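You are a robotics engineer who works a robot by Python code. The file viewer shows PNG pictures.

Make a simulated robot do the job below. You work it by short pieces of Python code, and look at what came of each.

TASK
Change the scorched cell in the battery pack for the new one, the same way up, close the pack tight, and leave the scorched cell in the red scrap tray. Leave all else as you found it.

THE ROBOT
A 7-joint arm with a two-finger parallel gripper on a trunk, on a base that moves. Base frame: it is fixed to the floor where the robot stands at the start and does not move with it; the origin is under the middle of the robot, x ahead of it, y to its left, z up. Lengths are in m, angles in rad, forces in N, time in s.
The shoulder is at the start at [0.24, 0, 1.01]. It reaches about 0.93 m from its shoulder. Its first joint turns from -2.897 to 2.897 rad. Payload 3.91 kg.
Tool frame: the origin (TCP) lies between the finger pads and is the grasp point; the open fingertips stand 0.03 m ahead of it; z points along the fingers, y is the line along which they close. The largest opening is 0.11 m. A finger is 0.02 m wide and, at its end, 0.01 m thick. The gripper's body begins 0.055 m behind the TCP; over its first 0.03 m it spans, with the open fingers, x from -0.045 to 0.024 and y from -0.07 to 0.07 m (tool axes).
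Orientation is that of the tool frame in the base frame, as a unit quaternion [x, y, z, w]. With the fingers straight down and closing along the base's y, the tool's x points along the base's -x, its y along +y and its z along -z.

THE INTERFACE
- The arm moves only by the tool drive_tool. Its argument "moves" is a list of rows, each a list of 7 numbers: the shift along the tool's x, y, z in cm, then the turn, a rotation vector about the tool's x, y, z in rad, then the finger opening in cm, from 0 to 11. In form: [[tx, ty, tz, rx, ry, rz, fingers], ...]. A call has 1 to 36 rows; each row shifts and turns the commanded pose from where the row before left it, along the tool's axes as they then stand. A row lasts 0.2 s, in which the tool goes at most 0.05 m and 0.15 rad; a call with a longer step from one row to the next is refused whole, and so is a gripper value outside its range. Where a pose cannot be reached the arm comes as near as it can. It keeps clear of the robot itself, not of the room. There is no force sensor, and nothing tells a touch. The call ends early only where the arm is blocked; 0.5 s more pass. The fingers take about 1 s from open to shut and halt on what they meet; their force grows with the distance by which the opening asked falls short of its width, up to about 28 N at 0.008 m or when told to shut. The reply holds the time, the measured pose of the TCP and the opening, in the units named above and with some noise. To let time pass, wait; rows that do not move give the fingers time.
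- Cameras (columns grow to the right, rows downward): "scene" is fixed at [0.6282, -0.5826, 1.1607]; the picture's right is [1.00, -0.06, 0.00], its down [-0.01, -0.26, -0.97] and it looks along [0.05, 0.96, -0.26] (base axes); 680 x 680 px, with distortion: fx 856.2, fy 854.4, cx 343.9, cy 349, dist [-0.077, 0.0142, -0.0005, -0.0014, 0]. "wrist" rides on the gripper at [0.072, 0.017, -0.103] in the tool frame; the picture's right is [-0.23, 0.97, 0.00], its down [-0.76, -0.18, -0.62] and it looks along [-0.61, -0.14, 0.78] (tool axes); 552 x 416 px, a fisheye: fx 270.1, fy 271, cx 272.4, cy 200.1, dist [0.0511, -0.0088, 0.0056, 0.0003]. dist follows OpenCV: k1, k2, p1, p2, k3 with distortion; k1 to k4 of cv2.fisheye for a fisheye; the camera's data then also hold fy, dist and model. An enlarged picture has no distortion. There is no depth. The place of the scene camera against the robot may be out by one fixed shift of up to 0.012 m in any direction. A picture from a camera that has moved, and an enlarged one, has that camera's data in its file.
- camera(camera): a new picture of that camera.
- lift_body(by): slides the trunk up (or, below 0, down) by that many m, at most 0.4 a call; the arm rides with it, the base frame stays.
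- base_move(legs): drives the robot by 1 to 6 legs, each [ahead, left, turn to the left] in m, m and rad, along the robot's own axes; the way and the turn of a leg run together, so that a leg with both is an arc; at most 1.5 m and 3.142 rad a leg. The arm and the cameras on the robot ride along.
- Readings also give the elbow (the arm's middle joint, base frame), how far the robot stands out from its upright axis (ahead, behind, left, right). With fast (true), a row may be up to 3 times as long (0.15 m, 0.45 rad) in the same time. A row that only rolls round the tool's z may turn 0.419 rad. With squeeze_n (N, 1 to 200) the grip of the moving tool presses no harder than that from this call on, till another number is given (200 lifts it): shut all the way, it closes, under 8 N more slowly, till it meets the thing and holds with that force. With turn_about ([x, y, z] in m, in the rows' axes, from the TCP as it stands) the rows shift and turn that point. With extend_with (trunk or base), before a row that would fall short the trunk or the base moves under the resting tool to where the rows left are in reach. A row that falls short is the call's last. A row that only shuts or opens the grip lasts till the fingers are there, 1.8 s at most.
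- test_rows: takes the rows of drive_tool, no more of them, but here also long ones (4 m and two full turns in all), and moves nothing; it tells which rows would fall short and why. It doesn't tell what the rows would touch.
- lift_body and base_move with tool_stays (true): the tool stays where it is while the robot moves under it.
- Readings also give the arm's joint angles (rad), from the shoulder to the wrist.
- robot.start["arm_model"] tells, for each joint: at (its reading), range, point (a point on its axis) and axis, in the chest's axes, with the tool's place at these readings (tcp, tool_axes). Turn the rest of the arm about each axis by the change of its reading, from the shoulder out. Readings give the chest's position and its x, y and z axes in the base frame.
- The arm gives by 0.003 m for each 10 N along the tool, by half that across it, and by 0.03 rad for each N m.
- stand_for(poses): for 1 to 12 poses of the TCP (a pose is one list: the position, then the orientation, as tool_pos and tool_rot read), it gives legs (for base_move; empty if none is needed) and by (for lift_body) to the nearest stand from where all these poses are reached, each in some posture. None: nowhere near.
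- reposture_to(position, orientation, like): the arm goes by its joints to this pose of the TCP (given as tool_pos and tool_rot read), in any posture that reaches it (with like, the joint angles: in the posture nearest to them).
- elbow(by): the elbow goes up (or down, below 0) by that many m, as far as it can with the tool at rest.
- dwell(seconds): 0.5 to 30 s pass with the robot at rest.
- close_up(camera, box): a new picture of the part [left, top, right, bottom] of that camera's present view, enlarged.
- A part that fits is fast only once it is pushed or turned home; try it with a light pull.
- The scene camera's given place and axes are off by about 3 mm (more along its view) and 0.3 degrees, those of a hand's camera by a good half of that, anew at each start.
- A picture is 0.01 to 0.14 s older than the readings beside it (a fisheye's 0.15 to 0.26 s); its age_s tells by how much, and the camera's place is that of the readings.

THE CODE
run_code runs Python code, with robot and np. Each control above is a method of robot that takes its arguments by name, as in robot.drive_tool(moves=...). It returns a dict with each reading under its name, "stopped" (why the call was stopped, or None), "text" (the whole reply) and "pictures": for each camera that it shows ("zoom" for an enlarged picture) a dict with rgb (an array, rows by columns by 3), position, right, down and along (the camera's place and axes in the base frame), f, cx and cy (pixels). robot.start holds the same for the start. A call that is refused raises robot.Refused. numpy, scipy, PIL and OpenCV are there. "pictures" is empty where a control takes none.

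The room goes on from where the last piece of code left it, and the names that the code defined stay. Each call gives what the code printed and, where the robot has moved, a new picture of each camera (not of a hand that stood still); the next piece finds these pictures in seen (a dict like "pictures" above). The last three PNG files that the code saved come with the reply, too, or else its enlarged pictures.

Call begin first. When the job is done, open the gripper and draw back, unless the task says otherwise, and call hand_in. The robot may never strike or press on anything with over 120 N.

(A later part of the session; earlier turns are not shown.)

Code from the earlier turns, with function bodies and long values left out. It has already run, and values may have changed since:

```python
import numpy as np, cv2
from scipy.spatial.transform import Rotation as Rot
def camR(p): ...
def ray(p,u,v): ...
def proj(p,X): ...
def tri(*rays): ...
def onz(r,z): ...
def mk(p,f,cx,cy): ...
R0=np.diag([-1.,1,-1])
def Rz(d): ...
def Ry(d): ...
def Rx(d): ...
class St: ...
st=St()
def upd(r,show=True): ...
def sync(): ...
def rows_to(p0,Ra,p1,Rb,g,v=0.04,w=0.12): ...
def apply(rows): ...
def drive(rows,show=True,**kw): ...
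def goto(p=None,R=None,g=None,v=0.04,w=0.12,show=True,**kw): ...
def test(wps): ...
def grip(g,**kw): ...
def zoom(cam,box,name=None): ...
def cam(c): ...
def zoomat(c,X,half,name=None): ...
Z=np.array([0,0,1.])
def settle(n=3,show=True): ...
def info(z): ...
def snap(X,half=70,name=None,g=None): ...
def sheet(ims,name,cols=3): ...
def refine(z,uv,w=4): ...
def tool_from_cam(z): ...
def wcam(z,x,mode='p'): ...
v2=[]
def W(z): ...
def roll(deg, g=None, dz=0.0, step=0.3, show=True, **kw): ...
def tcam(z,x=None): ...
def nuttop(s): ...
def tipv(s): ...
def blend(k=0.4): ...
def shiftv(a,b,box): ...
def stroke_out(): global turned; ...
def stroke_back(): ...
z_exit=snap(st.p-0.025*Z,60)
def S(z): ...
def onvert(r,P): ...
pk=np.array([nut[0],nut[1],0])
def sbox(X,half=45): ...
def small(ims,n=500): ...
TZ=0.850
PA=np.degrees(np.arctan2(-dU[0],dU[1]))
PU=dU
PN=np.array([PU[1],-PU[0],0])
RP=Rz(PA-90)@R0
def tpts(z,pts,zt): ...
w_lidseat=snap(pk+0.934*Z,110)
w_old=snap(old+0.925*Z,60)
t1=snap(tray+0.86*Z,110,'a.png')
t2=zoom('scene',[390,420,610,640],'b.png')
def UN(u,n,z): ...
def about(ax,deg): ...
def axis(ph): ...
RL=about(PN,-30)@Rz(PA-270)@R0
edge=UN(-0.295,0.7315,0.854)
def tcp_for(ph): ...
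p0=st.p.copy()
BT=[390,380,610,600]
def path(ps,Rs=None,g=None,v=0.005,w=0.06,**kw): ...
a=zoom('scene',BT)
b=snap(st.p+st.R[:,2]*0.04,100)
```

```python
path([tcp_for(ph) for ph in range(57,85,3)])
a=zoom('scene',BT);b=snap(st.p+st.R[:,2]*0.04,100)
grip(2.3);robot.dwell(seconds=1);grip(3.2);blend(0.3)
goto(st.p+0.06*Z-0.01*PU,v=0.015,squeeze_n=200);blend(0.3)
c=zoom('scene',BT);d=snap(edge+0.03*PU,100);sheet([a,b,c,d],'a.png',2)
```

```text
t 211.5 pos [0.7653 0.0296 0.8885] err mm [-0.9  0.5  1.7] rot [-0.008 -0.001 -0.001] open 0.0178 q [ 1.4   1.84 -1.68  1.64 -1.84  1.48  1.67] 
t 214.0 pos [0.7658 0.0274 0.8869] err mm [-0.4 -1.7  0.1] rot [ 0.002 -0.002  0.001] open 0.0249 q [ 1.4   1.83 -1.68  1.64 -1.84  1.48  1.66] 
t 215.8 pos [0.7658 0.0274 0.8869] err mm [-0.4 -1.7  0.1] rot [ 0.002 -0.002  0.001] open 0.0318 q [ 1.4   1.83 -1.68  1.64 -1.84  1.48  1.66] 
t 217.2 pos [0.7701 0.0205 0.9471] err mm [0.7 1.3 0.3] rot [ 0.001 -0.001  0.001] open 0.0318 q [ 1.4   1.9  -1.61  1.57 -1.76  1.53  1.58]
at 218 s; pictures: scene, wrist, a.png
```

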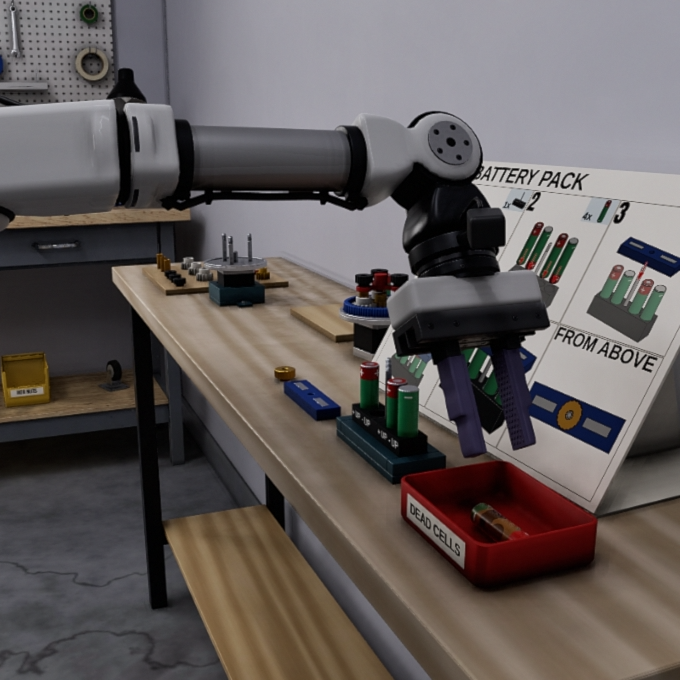

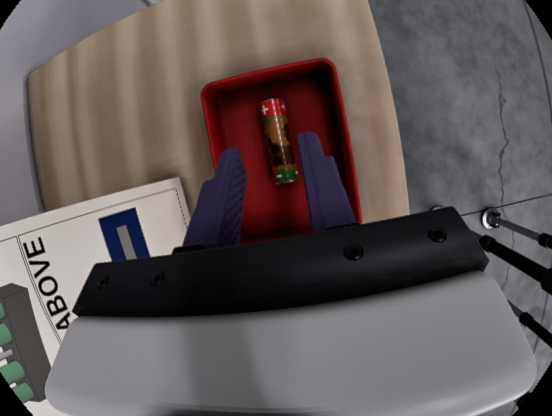

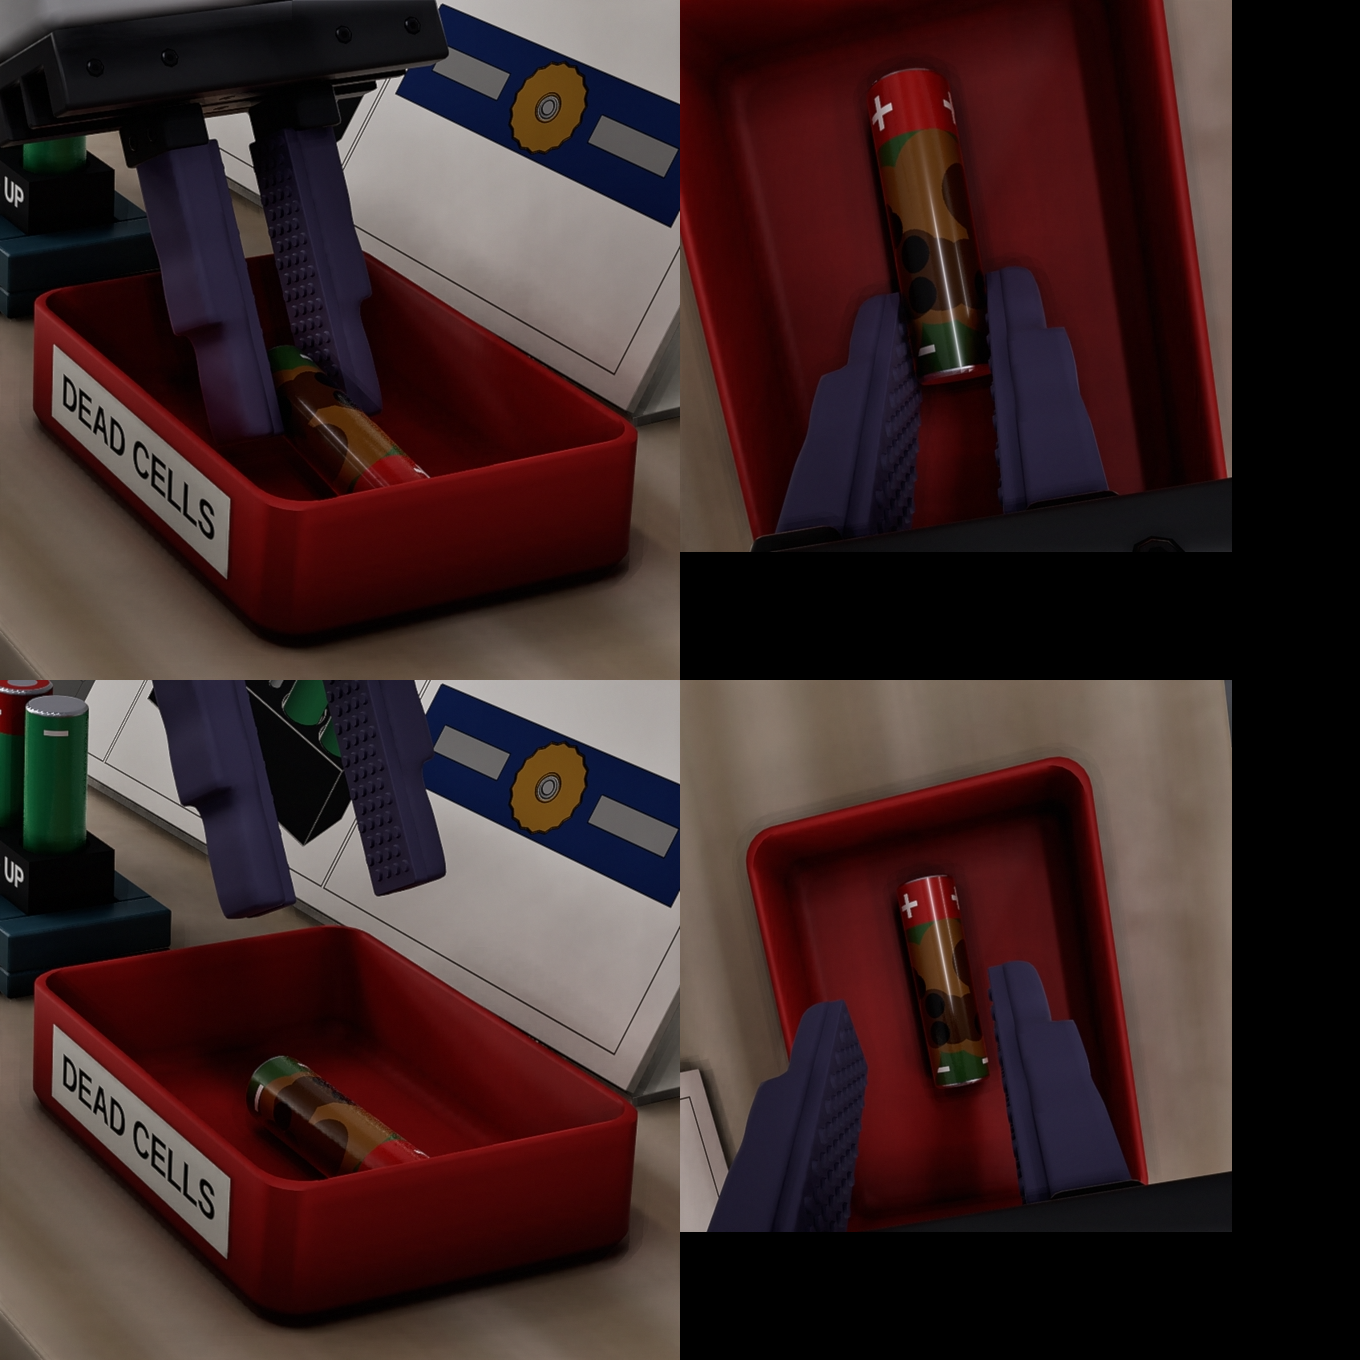

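```python
goto(UN(-0.24,0.70,1.05),Rz(PA-270)@R0,v=0.025);blend(0.3)
roll(180,step=0.3)
goto(UN(0.05,0.69,1.06),RP);blend(0.3)
goto(UN(0.40,0.72,1.05),Rz(PA)@R0);blend(0.3)
newtop=np.array([0.7657,0.7671,0.9259]);print('new U,N',newtop@PU,newtop@PN)
RK=Rz(PA)@Ry(-45)@R0
tipK=np.r_[newtop[:2],0.897]+0.002*PN
pK=tipK-0.03*RK[:,2]
test([(pK-0.06*RK[:,2],RK),(pK,RK),(pK+0.06*Z,RK)])
def Rl(yaw,lean): return Rz(yaw)@Ry(lean)@R0   # lean<0: camera side down
for uF,nF in ((0.42,0.74),(0.50,0.76),(0.34,0.74)):
  for yaw in (PA,PA-30,PA-60,PA-90):
    F=UN(uF,nF,0.86)
    wp=[(F+0.12*Z,Rl(yaw,0)),(F+0.08*Z,Rl(yaw,45)),(F-0.03*Rl(yaw,45)[:,2],Rl(yaw,45)),(F+0.03*Z,Rl(yaw,0)),(F-0.03*Rl(yaw,-45)[:,2],Rl(yaw,-45))]
    print(uF,nF,round(yaw-PA),end=' ');test(wp)
```

```text
t 220.2 pos [0.7394 0.0093 1.052 ] err mm [-0.5  0.4  2. ] rot [0.    0.    0.003] open 0.0318 q [ 1.35  1.93 -1.42  1.1  -1.31  1.86  1.22] 
t 223.0 pos [0.741  0.0097 1.0506] err mm [1.2 0.7 0. ] rot [ 0.001  0.002 -0.005] open 0.0318 q [ 1.33  1.87 -1.32  1.09 -1.41  1.93 -1.91] 
t 225.0 pos [0.6339 0.2785 1.057 ] err mm [ 0.7 -0.2 -3. ] rot [-0.003 -0.    -0.001] open 0.0318 q [ 1.4   1.97 -1.15  1.9  -1.04  1.8  -1.09] 
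t 228.3 pos [0.5425 0.6181 1.0526] err mm [-1.4 -0.4  2.6] rot [-0.006  0.001 -0.001] open 0.0318 q [ 0.49  1.98 -1.19  1.88 -1.06  1.79 -1.79] 
new U,N 0.465516183512997 0.9787918996842454
every row is in reach
0.42 0.74 0 every row is in reach
0.42 0.74 -30 every row is in reach
0.42 0.74 -60 every row is in reach
0.42 0.74 -90 every row is in reach
0.5 0.76 0 every row is in reach
0.5 0.76 -30 every row is in reach
0.5 0.76 -60 every row is in reach
0.5 0.76 -90 every row is in reach
0.34 0.74 0 would fall short: row 5 (row 5: joint 4 at its end (1 is at the shoulder); short by 0.003 m and 0.087 rad; the last pose is in reach with the trunk moved by -0.1 m; with extend_with the robot looks for a place from which the rows are in reach)
0.34 0.74 -30 every row is in reach
0.34 0.74 -60 every row is in reach
0.34 0.74 -90 every row is in reach
at 228 s; pictures: scene, wrist
```

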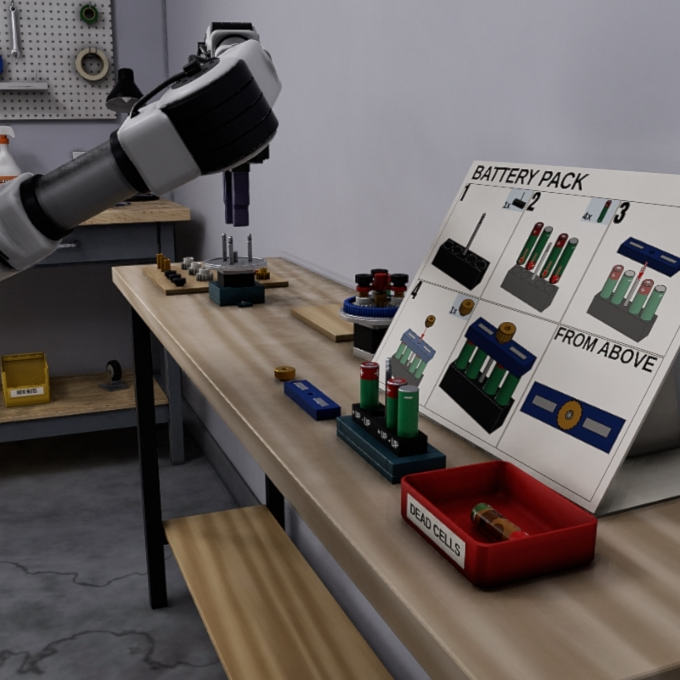

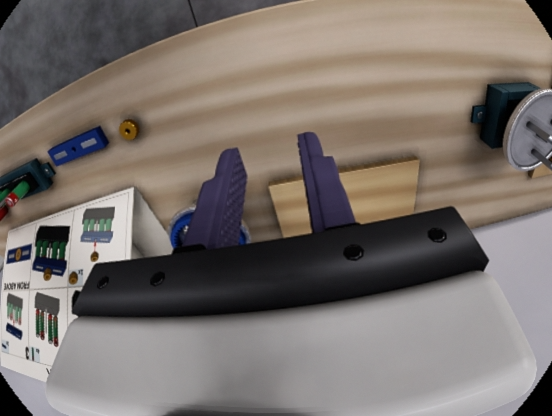

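```python
goto(pK-0.09*RK[:,2]+0.02*Z,RK,g=4.5,v=0.025,w=0.1);blend(0.3)
goto(pK-0.05*RK[:,2],v=0.02);blend(0.3)
z=snap(newtop-0.025*Z,70,'a.png');print(info(z))
for P_ in (newtop,np.r_[newtop[:2],0.873]): print(proj(W(z),P_))
print(st.last['elbow'])
```

```text
t 230.3 pos [0.6895 0.7396 0.9987] err mm [ 1.8  0.3 -3.2] rot [-0.01  -0.001 -0.003] open 0.0449 q [ 0.31  1.89 -1.46  1.84 -2.    1.46 -1.71] 
t 231.3 pos [0.7163 0.7495 0.9521] err mm [ 2.   0.7 -1.5] rot [ 0.002 -0.002 -0.003] open 0.0449 q [ 0.28  1.82 -1.55  1.79 -2.1   1.39 -1.71] 
{'f': 957.6, 'cx': 280.2, 'cy': 566.7}
[295.8632 417.595 ]
[254.0264 163.3875]
[0.5872, 0.34, 1.0997]
at 232 s; pictures: scene, wrist, a.png
```

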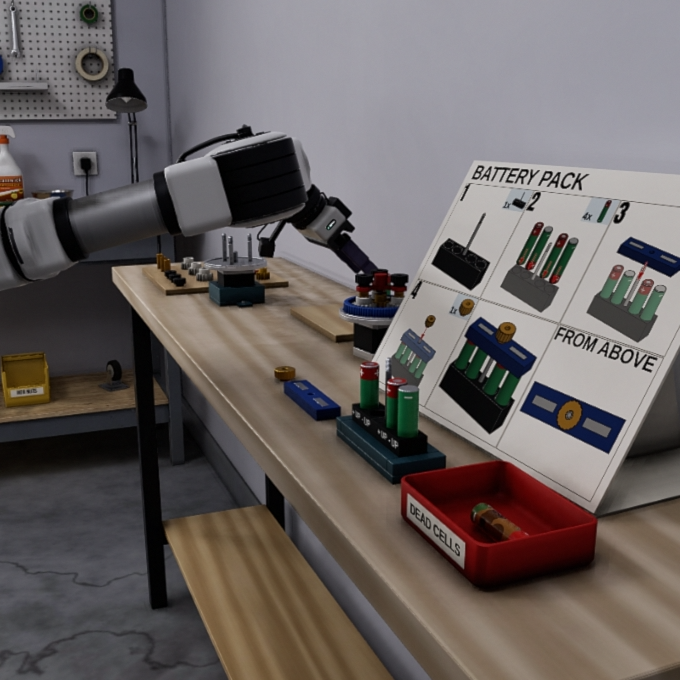

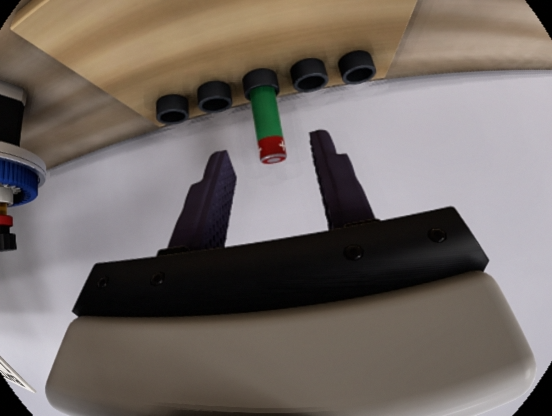

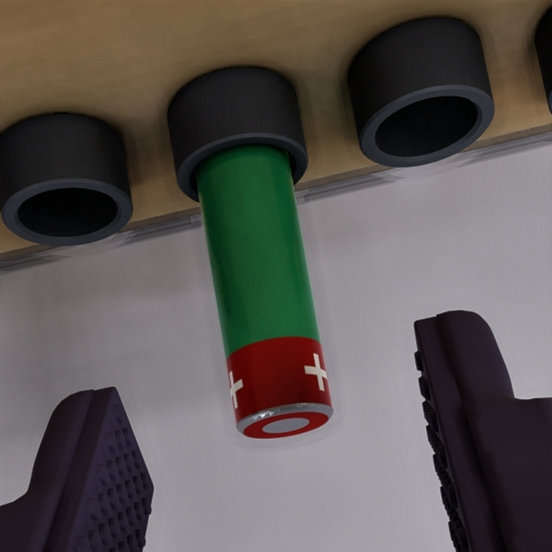

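```python
z5=z
X,e=tri(ray(W(v2[0]),278,336),ray(W(v2[1]),816-552,342),ray(W(z5),286,425));print(X,e)
t=onvert(ray(W(z5),286,425),X);print(t)
tp,tR=tool_from_cam(z5);print('tool frame',tR.T@(t-tp),'camtool-cmd',(tp-st.p)*1000,'read-cmd',(z5['tp']-st.p)*1000)
print('nut exit',onz(ray(tcam(z_exit),262,284),0.0188))
sheet([w_old,w_lidseat],'a.png',2)
```

```text
[0.7641 0.7656 0.9274] [0.0012 0.0002 0.001 ]
[0.7644 0.7646 0.9275]
tool frame [-0.0182 -0.0024  0.0543] camtool-cmd [ 0.3555  0.6738 -0.0578] read-cmd [ 1.301   0.2039 -0.828 ]
nut exit [-0.0003 -0.0005  0.0188]
at 232 s; pictures: a.png
```

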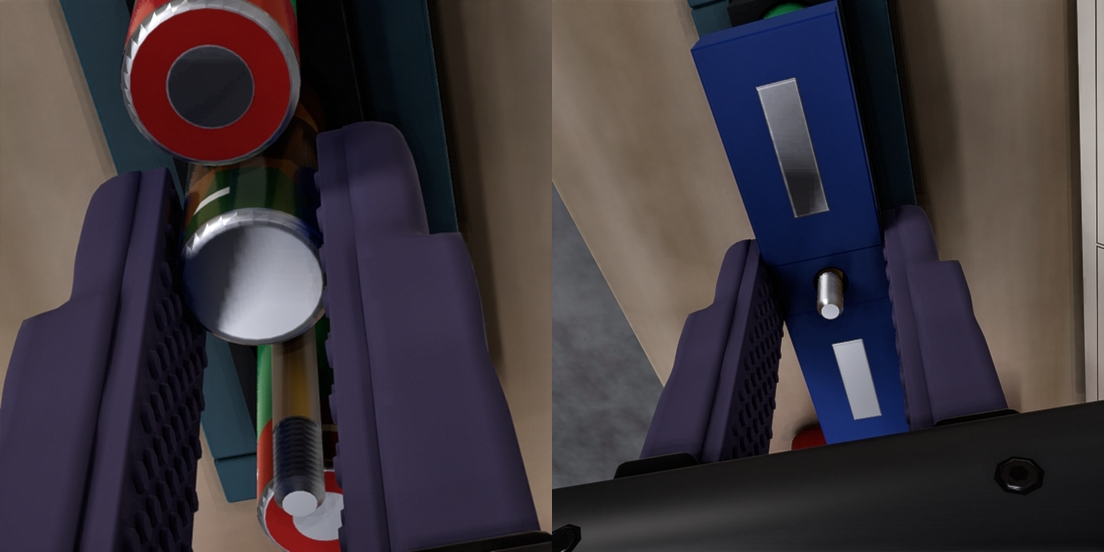

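```python
print('old top',onz(ray(tcam(w_old),256,281),0.0118),'lid hole',onz(ray(tcam(w_lidseat),830-552,281),0.0184))
newtop=np.array([0.7648,0.7651,0.927])
tipK=np.r_[newtop[:2],0.897]+0.002*PN;pK=tipK-0.03*RK[:,2]
goto(pK-0.03*RK[:,2],v=0.01);blend(0.3)
goto(pK,g=3.4,v=0.008);blend(0.3)
z=snap(newtop-0.025*Z,70,'a.png');print(info(z))
for P_ in (newtop,np.r_[newtop[:2],0.873]): print(proj(W(z),P_))
```

```text
old top [ 0.0006 -0.0006  0.0118] lid hole [-0.0011 -0.0007  0.0184]
t 233.0 pos [0.7272 0.7516 0.939 ] err mm [ 0.5  0.1 -0.4] rot [ 0.003 -0.001 -0.001] open 0.0449 q [ 0.28  1.8  -1.57  1.76 -2.12  1.36 -1.72] 
t 234.2 pos [0.7475 0.758  0.9188] err mm [ 0.8 -0.6  0.6] rot [ 0.002 -0.001 -0.001] open 0.0336 q [ 0.26  1.77 -1.61  1.7  -2.15  1.32 -1.74] 
{'f': 995.5, 'cx': 274.0, 'cy': 431.1}
[302.1618 443.0113]
[246.3277  98.9886]
at 235 s; pictures: scene, wrist, a.png
```

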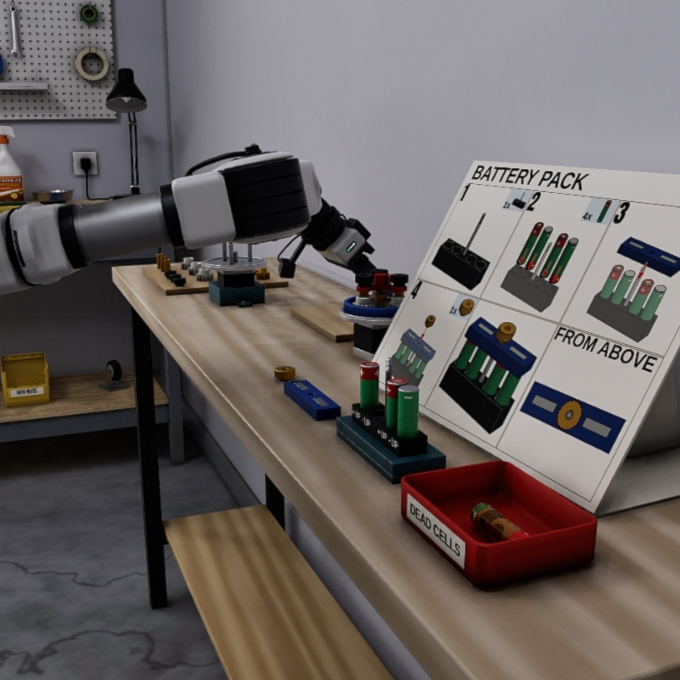

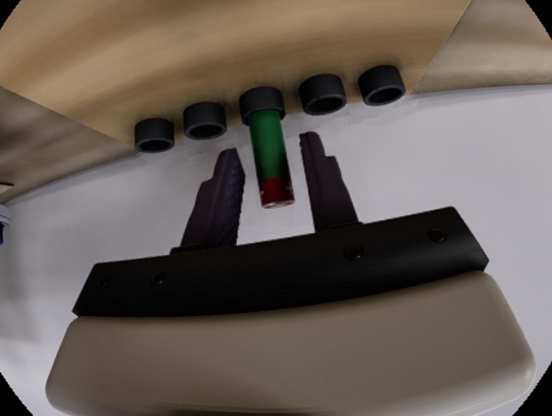

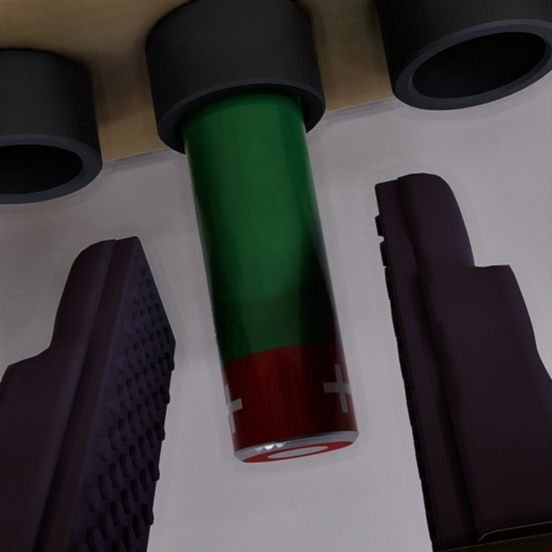

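```python
grip(0);za=zoom('wrist',[200,90,340,230])
goto(st.p+0.02*Z,v=0.003);zb=zoom('wrist',[200,90,340,230])
r=goto(st.p+0.02*Z,v=0.008)
if r['opening']>0.012:
    YF=PA-30
    F=UN(0.45,0.75,0.0)
    goto(UN(0.46,0.86,0.965),v=0.02);blend(0.3)
    goto(F+0.965*Z,Rl(YF,-20),v=0.02,w=0.07);blend(0.3)
    goto(F+0.95*Z,Rl(YF,0),v=0.02,w=0.07);blend(0.3)
zc=zoom('wrist',[200,90,340,230]);s=zoom('scene',sbox(F+0.92*Z,50))
sheet([za,zb,zc,s],'a.png',2)
```

```text
t 235.9 pos [0.7473 0.7579 0.9188] err mm [ 0.4 -0.6  0.4] rot [ 0.002 -0.    -0.   ] open 0.0167 q [ 0.26  1.77 -1.61  1.7  -2.15  1.32 -1.74] 
t 237.6 pos [0.7449 0.7591 0.9375] err mm [-2.   0.6 -0.9] rot [-0.    -0.001 -0.001] open 0.0167 q [ 0.25  1.79 -1.59  1.69 -2.12  1.33 -1.76] 
t 238.6 pos [0.7462 0.7593 0.9596] err mm [-0.7  0.8  1.2] rot [ 0.001  0.004 -0.001] open 0.0167 q [ 0.25  1.8  -1.55  1.68 -2.1   1.35 -1.79] 
t 240.6 pos [0.6547 0.7242 0.9669] err mm [-1.   2.2  1.9] rot [0.002 0.002 0.002] open 0.0167 q [ 0.34  1.87 -1.49  2.   -2.06  1.48 -1.59] 
t 243.0 pos [0.5558 0.676  0.9656] err mm [0.4 0.3 0.6] rot [-0.005  0.     0.003] open 0.0167 q [ 0.28  1.89 -1.38  1.98 -1.51  1.79 -1.09] 
t 244.6 pos [0.5573 0.6757 0.9505] err mm [1.9 0.  0.5] rot [ 0.004 -0.002  0.003] open 0.0167 q [ 0.34  1.8  -1.36  1.87 -1.29  1.7  -1.22]
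at 245 s; pictures: scene, wrist, a.png
```

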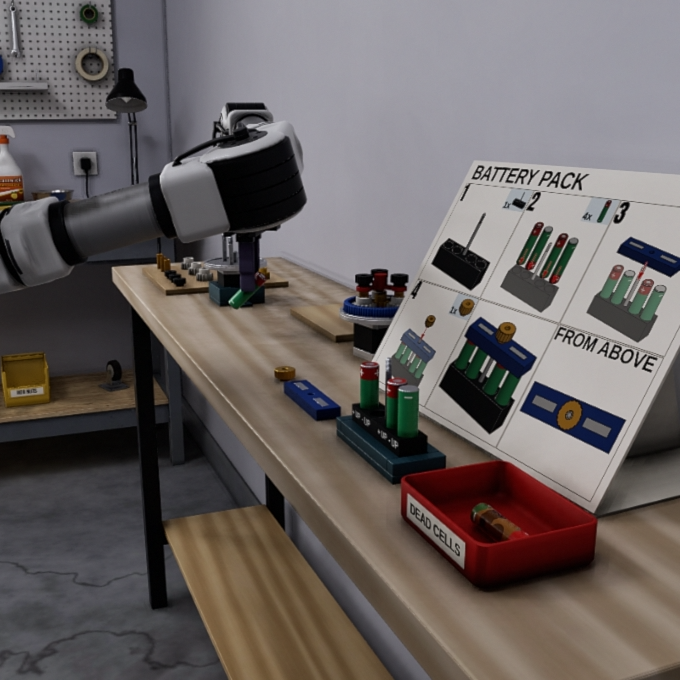

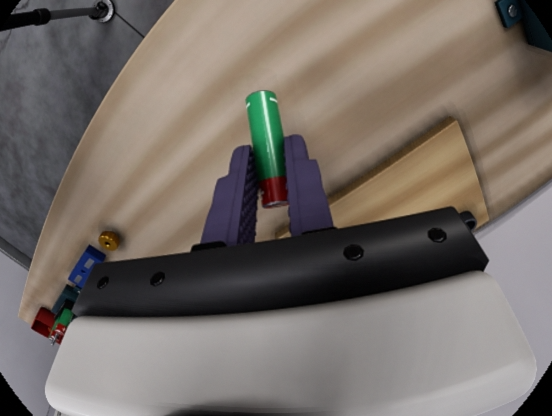

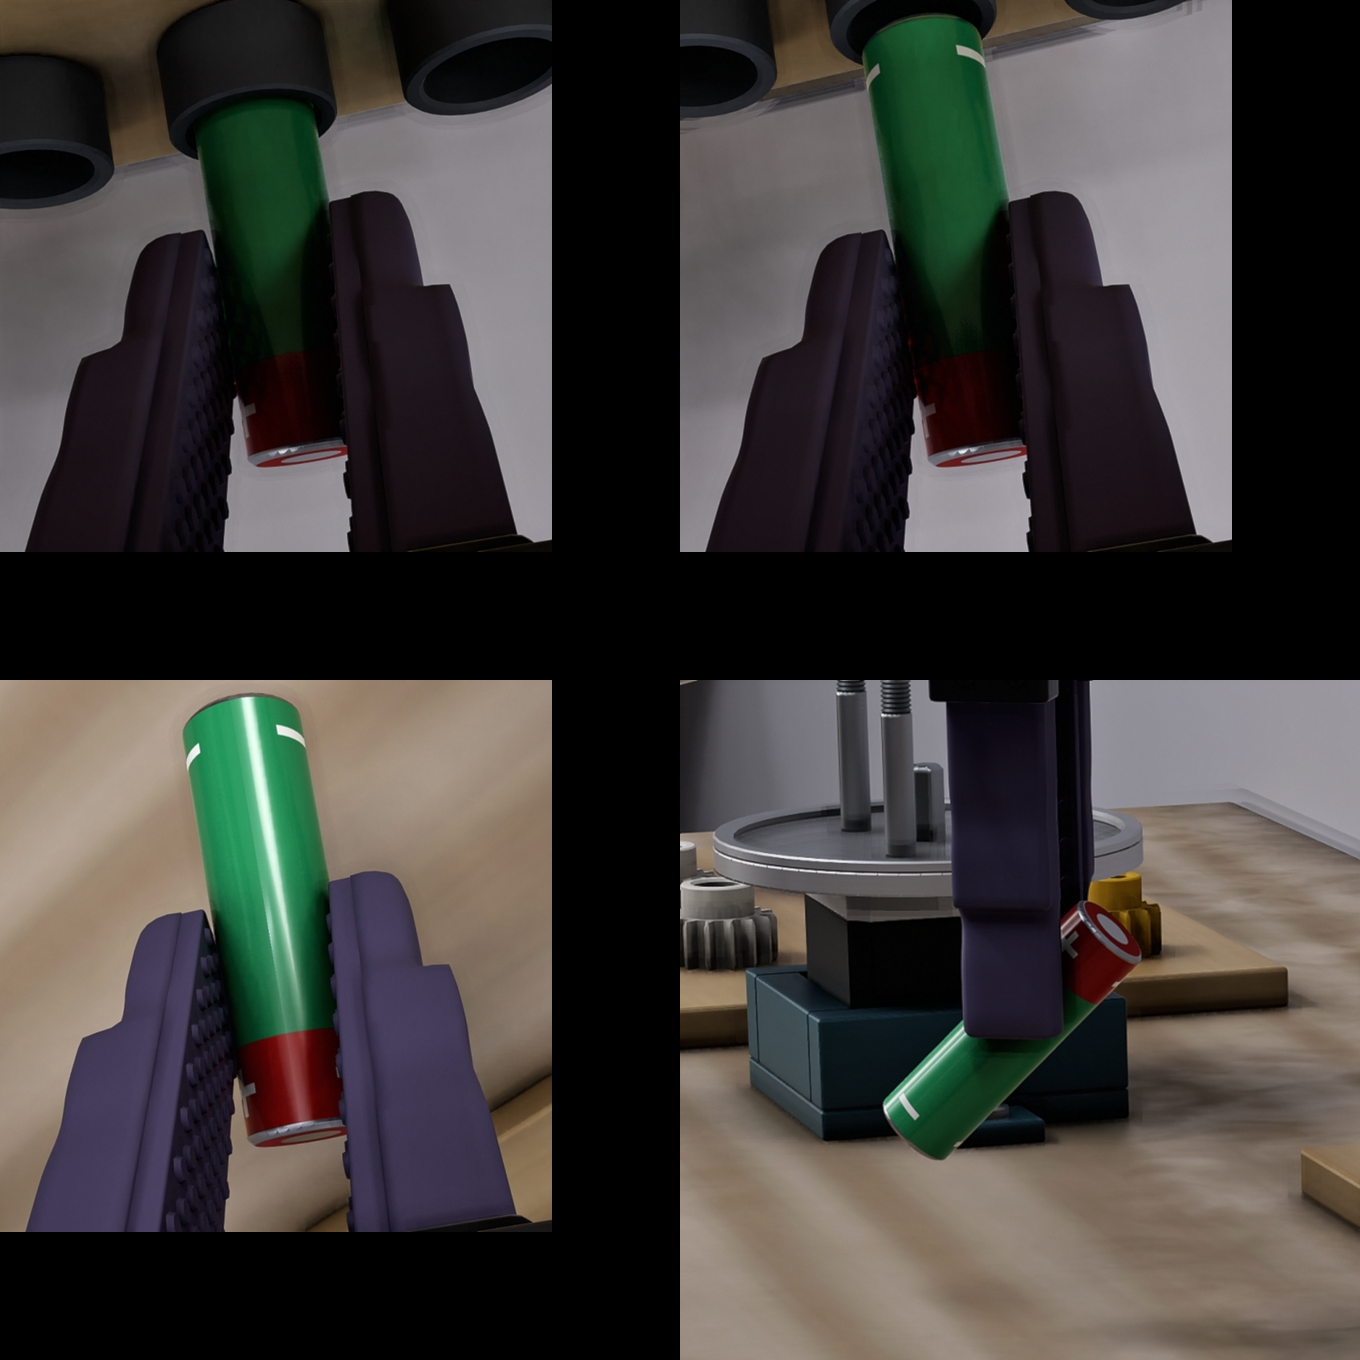

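```python
def onplane(r,P0,n):
    o,d=r;return o+d*((P0-o)@n)/(d@n)
def intool_scene(s,uv,p=None,R=None,y=0.):
    p=st.p if p is None else p;R=st.R if R is None else R
    return R.T@(onplane(ray(S(s),*uv),p+y*R[:,1],R[:,1])-p)
em=intool_scene(s,(912-680,1131-680));ep=intool_scene(s,(1110-680,930-680));tip=intool_scene(s,(1014-680,1038-680),y=-0.0175)
print(em,ep,tip,np.linalg.norm(em-ep),np.degrees(np.arctan2((em-ep)[0],(em-ep)[2])))
off=np.array([0,0,0.03])-tip;off[1]=0;em+=off;ep+=off;print(em,ep)
print('wrist',onplane(ray(tcam(zc),297,1137-680),np.array([0,-0.0005,0]),np.array([0,1.,0])))
RA=Rl(YF,45)
print('heights rel TCP: ends',(RA@em)[2],(RA@ep)[2],'corner',(RA@[-0.01,0,0.03])[2])
goto(F+0.93*Z,RA,v=0.02,w=0.07);blend(0.3)
goto(F+0.892*Z,v=0.01);blend(0.3)
BF=sbox(F+0.87*Z-0.015*Rz(YF)[:,0],50);s=zoom('scene',BF,'a.png');print(st.last['elbow'])
```

```text
[0.0266 0.     0.0563] [-0.0193 -0.      0.0104] [-0.0014 -0.0175  0.0314] 0.06491602438707285 44.92304136812542
[0.028 0.    0.055] [-0.0179 -0.      0.009 ]
wrist [-0.011  -0.0005 -0.0032]
heights rel TCP: ends -0.01911311520664455 -0.019025921228941072 corner -0.028284271247461905
t 247.5 pos [0.555  0.6752 0.9296] err mm [-0.4 -0.5 -0.4] rot [-0.002  0.002 -0.002] open 0.0167 q [ 0.35  1.48 -1.31  1.57 -0.86  1.77 -1.39] 
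t 248.6 pos [0.556  0.6744 0.8919] err mm [ 0.6 -1.3 -0.1] rot [ 0.     0.002 -0.002] open 0.0167 q [ 0.36  1.42 -1.35  1.58 -0.92  1.74 -1.43] 
[0.593, 0.3122, 0.9639]
at 249 s; pictures: scene, wrist, a.png
```

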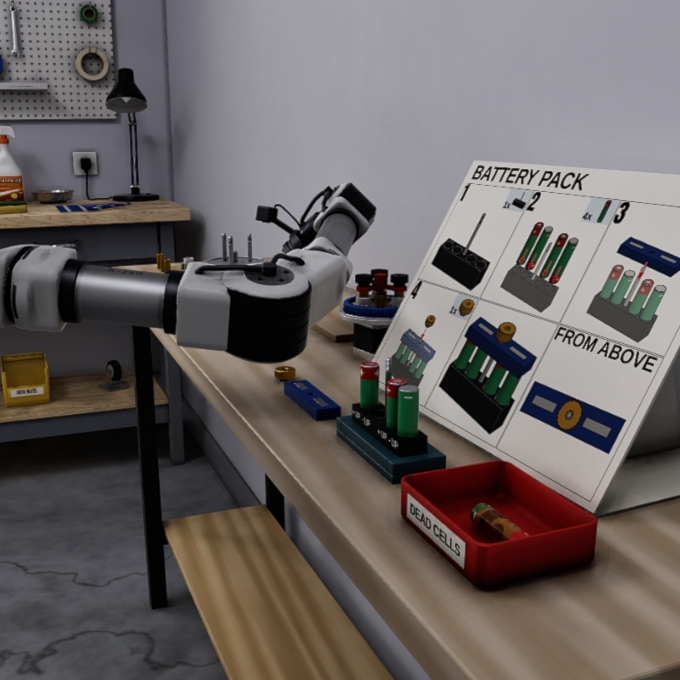

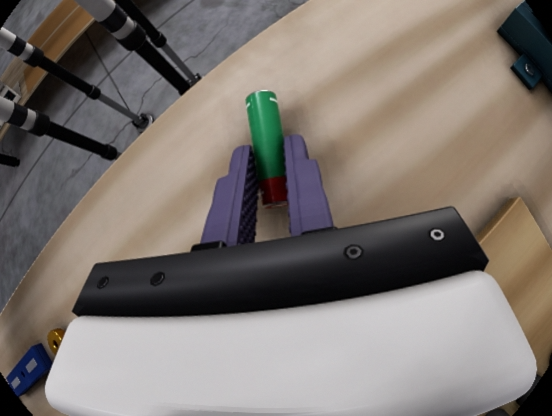

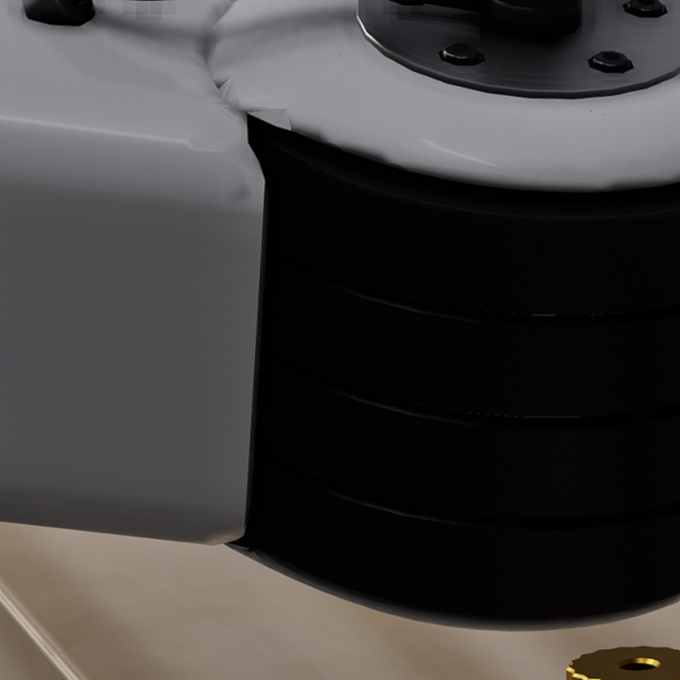

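```python
r=upd(robot.elbow(by=0.17));print(r['text']);blend(0.3)
s=zoom('scene',BF,'a.png')
```

```text
t 250.0 pos [0.5562 0.6751 0.8929] err mm [ 0.6 -0.2  0.9] rot [ 0.    -0.001 -0.002] open 0.0167 q [ 0.33  1.94 -1.89  1.58 -0.39  1.42 -1.84] 
t: 250.0
tool_pos: [0.5562, 0.6751, 0.8929]
tool_rot: [0.085, 0.92, 0.035, -0.381]
opening: 0.0167
joint angles: [0.33, 1.944, -1.894, 1.581, -0.387, 1.415, -1.843]
elbow: [0.5753, 0.3243, 1.1333]
trunk travel left (down, up): [-0.526, 0.157]
robot x, y, heading: [0.0006, 0.2962, 0.177]
stands out: [0.812, 0.34, 0.34, 0.34]
chest position: [0.1368, 0.3237, 1.0114]
chest axes: [[0.9844, 0.1758, 0.0002], [-0.1758, 0.9844, -0.0002], [-0.0002, 0.0002, 1.0]]
at 250 s; pictures: scene, wrist, a.png
```

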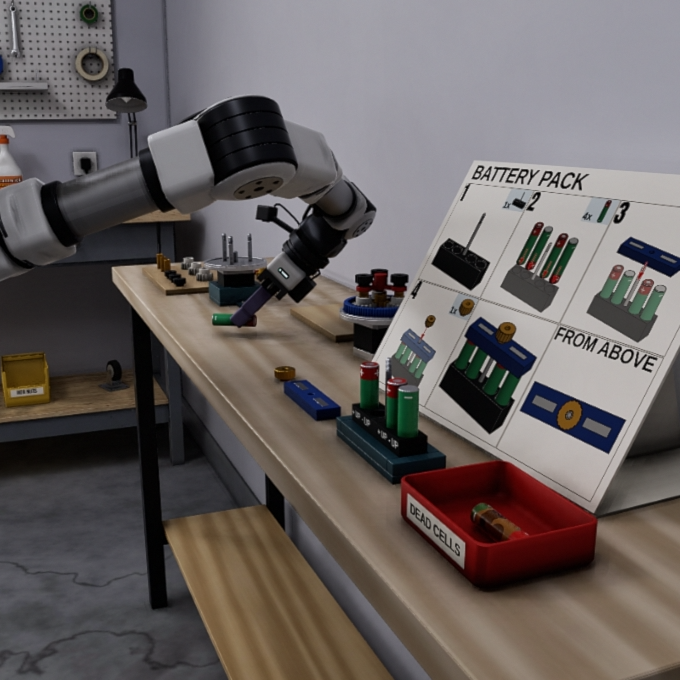

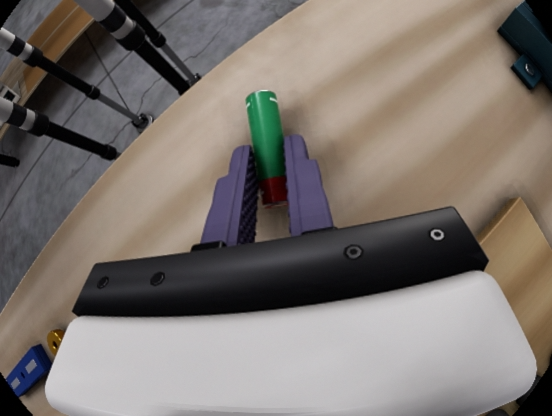

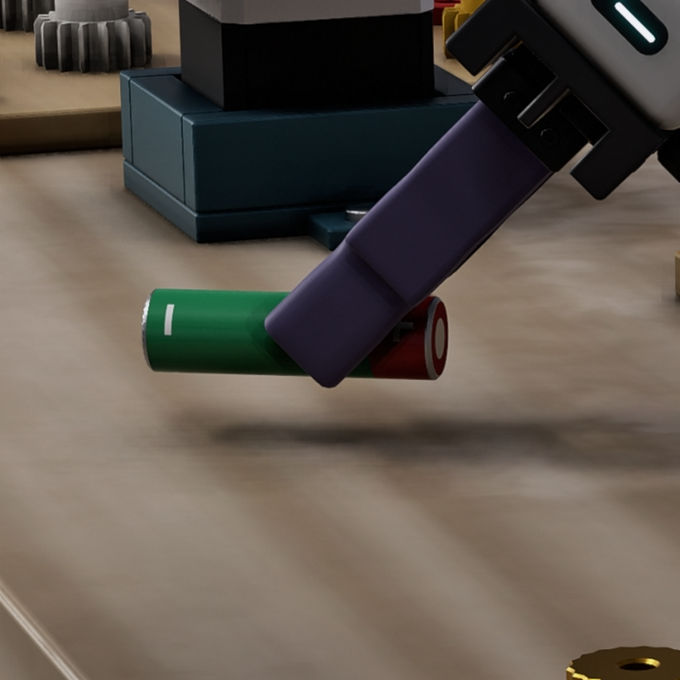

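```python
goto(F+0.883*Z,v=0.004);blend(0.3);ims=[zoom('scene',BF)]
for i in range(5):
    r=goto(st.p-0.0015*Z,v=0.002);ims.append(zoom('scene',BF));sv=shiftv(ims[-2],ims[-1],(130,300,460,440));print(sv,r['elbow'])
    if sv[1]<3: break
sheet([i['rgb'][250:520,100:500] for i in ims],'a.png',3)
```

```text
t 251.1 pos [0.5548 0.6763 0.8829] err mm [-0.6  0.6 -0.1] rot [-0.002 -0.001 -0.   ] open 0.0167 q [ 0.33  1.91 -1.87  1.58 -0.43  1.41 -1.82] 
t 251.5 pos [0.5548 0.6764 0.8826] err mm [-0.4  0.5  1.1] rot [-0.001 -0.    -0.   ] open 0.0167 q [ 0.33  1.9  -1.87  1.58 -0.43  1.41 -1.82] 
(2, 5, 0.99) [0.5801, 0.319, 1.1174]
t 252.0 pos [0.5546 0.676  0.8781] err mm [-0.6  0.1 -1.9] rot [-0.001 -0.    -0.   ] open 0.0167 q [ 0.33  1.9  -1.88  1.58 -0.43  1.41 -1.82] 
(1, 10, 0.98) [0.5779, 0.3205, 1.1163]
t 252.5 pos [0.5539 0.6771 0.8782] err mm [-1.3  1.2 -0.3] rot [ 0.001 -0.001 -0.001] open 0.0167 q [ 0.33  1.9  -1.88  1.58 -0.44  1.41 -1.82] 
(0, 3, 1.0) [0.5802, 0.3226, 1.114]
t 253.2 pos [0.5543 0.6763 0.8785] err mm [-0.9  0.4  1.5] rot [ 0.001 -0.001 -0.001] open 0.0167 q [ 0.33  1.9  -1.88  1.58 -0.44  1.41 -1.82] 
(-3, 0, 1.0) [0.5802, 0.3226, 1.114]
at 253 s; pictures: scene, wrist, a.png
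```

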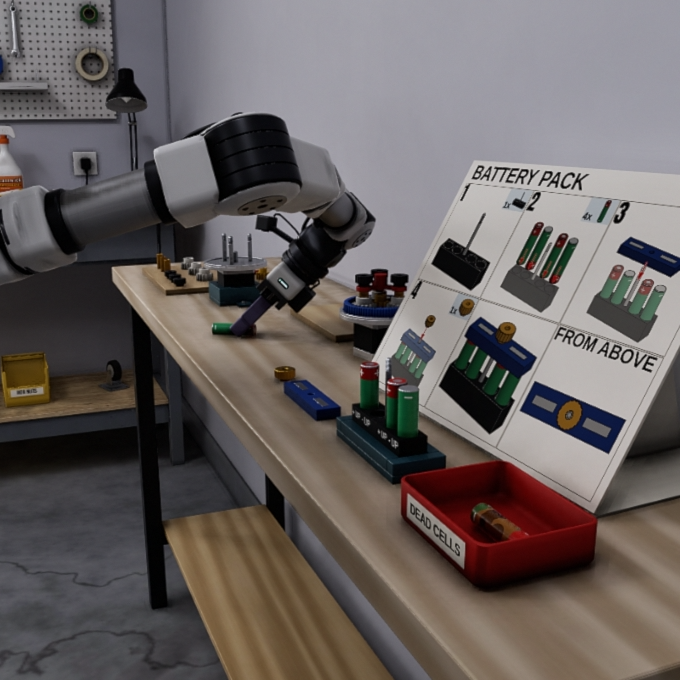

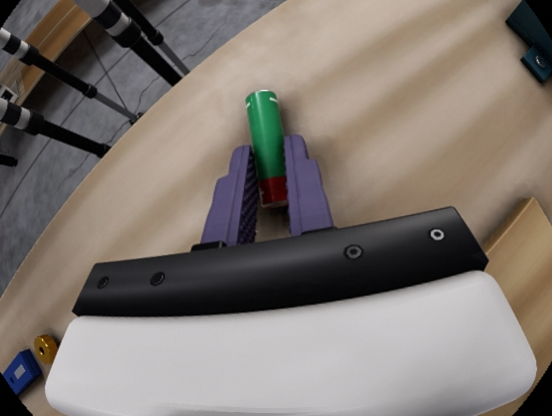

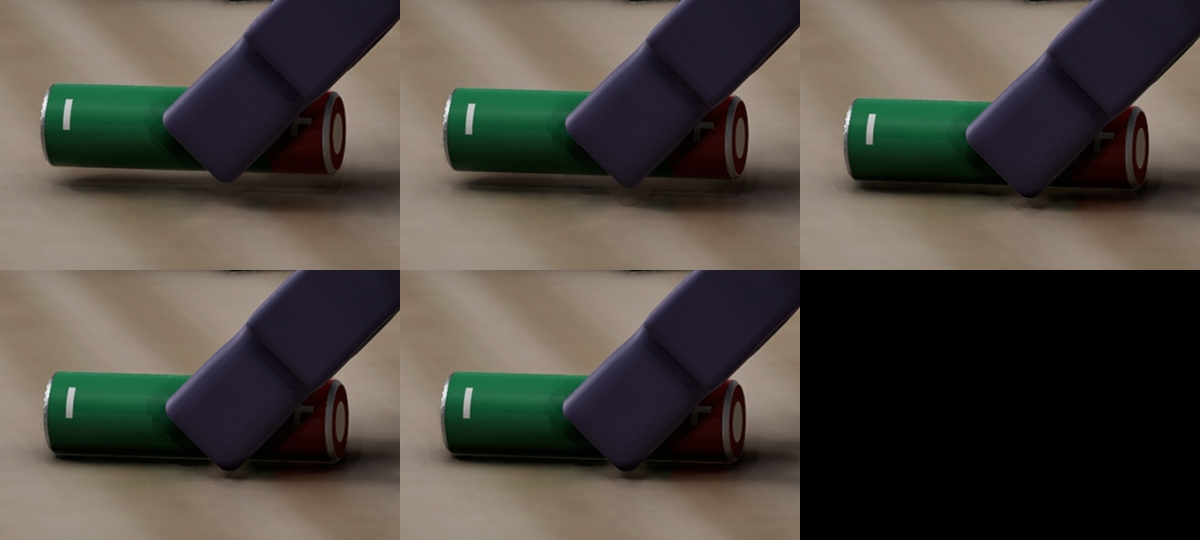

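```python
goto(st.p+0.0019*Z);drive([[0,0,0,0,0,0,0]]*2,squeeze_n=4)
grip(2.1);grip(2.7);blend(0.4)
hF=Rz(YF)[:,0];tcpA=st.p.copy()
def swing(lean,hc,gap):
    # fingertip centre at hc along hF from tcpA, lowest corner gap above the bench
    R=Rl(YF,lean);c=np.r_[tcpA[:2],0]+hc*hF+(TZ+gap+0.01*abs(np.sin(np.radians(lean))))*Z
    return c-0.03*R[:,2],R
def hc_of(lean): return np.interp(lean,[-45,45],[-0.0401,-0.0212])
a=zoom('scene',BF)
goto(*swing(45,hc_of(45),0.003))
wp=[swing(l,hc_of(l),0.003) for l in range(42,-1,-3)]
r=path([w[0] for w in wp],[w[1] for w in wp]);blend(0.3);print(r['elbow'])
b=zoom('scene',BF);c=snap(st.p-0.025*Z,90)
sheet(small([a,b,c]),'a.png',3)
```

```text
t 253.7 pos [0.5541 0.6764 0.8785] err mm [-1.1  0.5 -0.4] rot [-0.001 -0.    -0.   ] open 0.0167 q [ 0.33  1.9  -1.88  1.59 -0.44  1.41 -1.82] 
t 254.4 pos [0.5541 0.6764 0.8785] err mm [-1.1  0.5 -0.4] rot [-0.001 -0.    -0.   ] open 0.0178 q [ 0.33  1.9  -1.88  1.59 -0.44  1.41 -1.82] 
t 255.3 pos [0.5541 0.6764 0.8785] err mm [-1.1  0.5 -0.4] rot [-0.001 -0.    -0.   ] open 0.0288 q [ 0.33  1.9  -1.88  1.59 -0.44  1.41 -1.82] 
t 256.2 pos [0.5541 0.6764 0.8785] err mm [-1.1  0.5 -0.4] rot [-0.001 -0.    -0.   ] open 0.0265 q [ 0.33  1.9  -1.88  1.59 -0.44  1.41 -1.82] 
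t 256.8 pos [0.553  0.6759 0.8814] err mm [-1.8 -0.2  0.1] rot [-0.002  0.    -0.002] open 0.0265 q [ 0.34  1.9  -1.87  1.59 -0.43  1.41 -1.82] 
t 260.2 pos [0.5258 0.6832 0.8832] err mm [1.2 1.6 0.2] rot [ 0.002  0.004 -0.001] open 0.0265 q [ 0.32  1.96 -1.62  1.98 -1.22  1.38 -1.17] 
[0.5674, 0.3299, 1.1457]
at 261 s; pictures: scene, wrist, a.png
```

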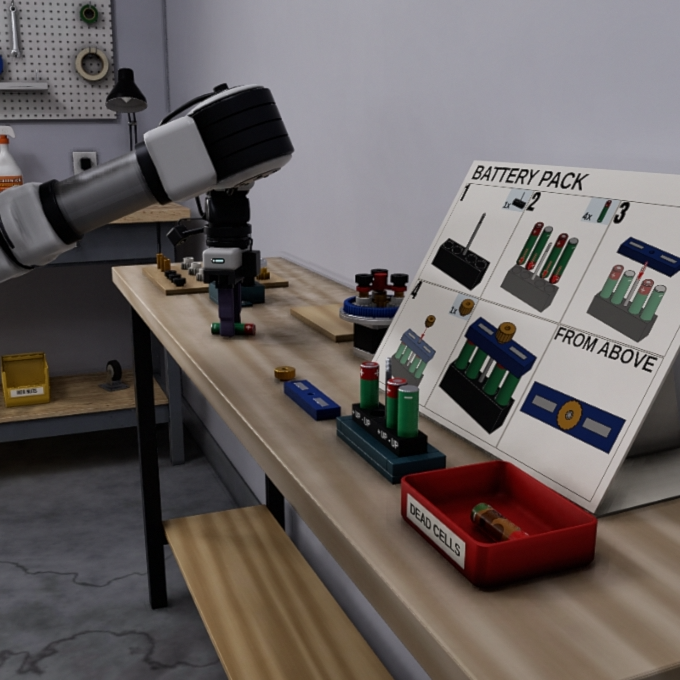

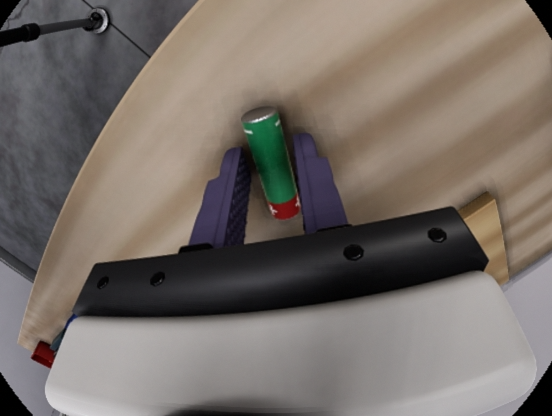

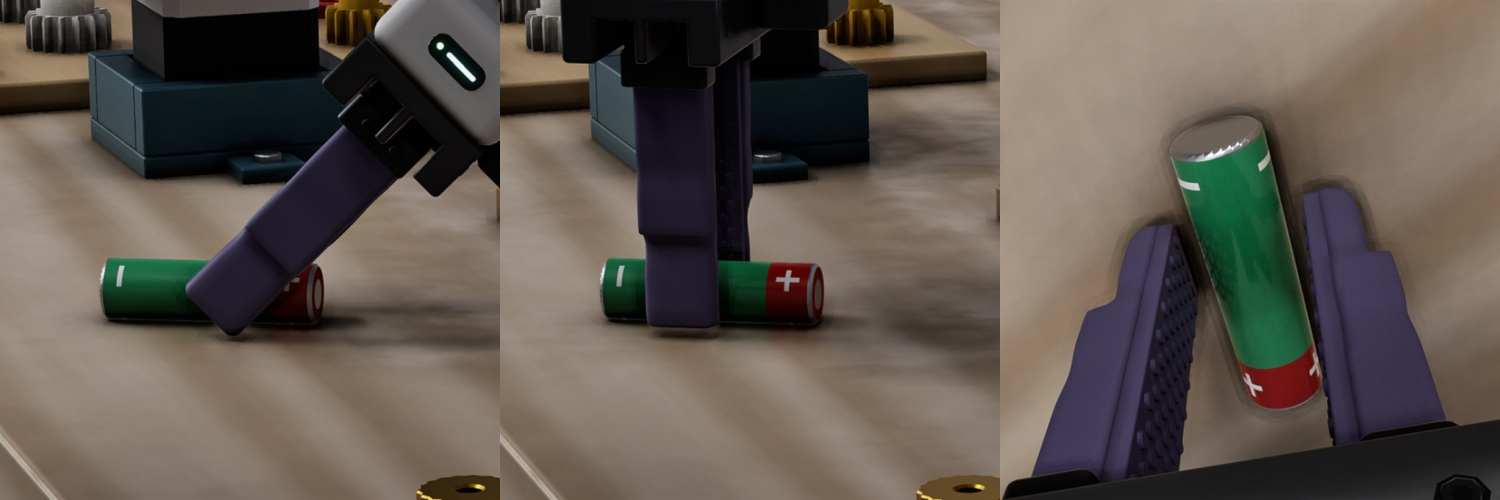

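```python
wp=[swing(l,hc_of(l),0.003) for l in range(-3,-46,-3)]
test([wp[4],wp[9],wp[-1]])
r=path([w[0] for w in wp],[w[1] for w in wp]);blend(0.3);print(r['elbow'])
b=zoom('scene',BF,'a.png');c=snap(st.p+0.025*st.R[:,2],90,'b.png')
```

```text
every row is in reach
t 264.4 pos [0.4943 0.6866 0.8818] err mm [-0.2 -0.5  0.5] rot [0.006 0.004 0.001] open 0.0265 q [-0.02  2.   -1.76  2.2  -1.77  1.82 -0.62] 
[0.5524, 0.4417, 1.1578]
at 265 s; pictures: scene, wrist, a.png, b.png
```

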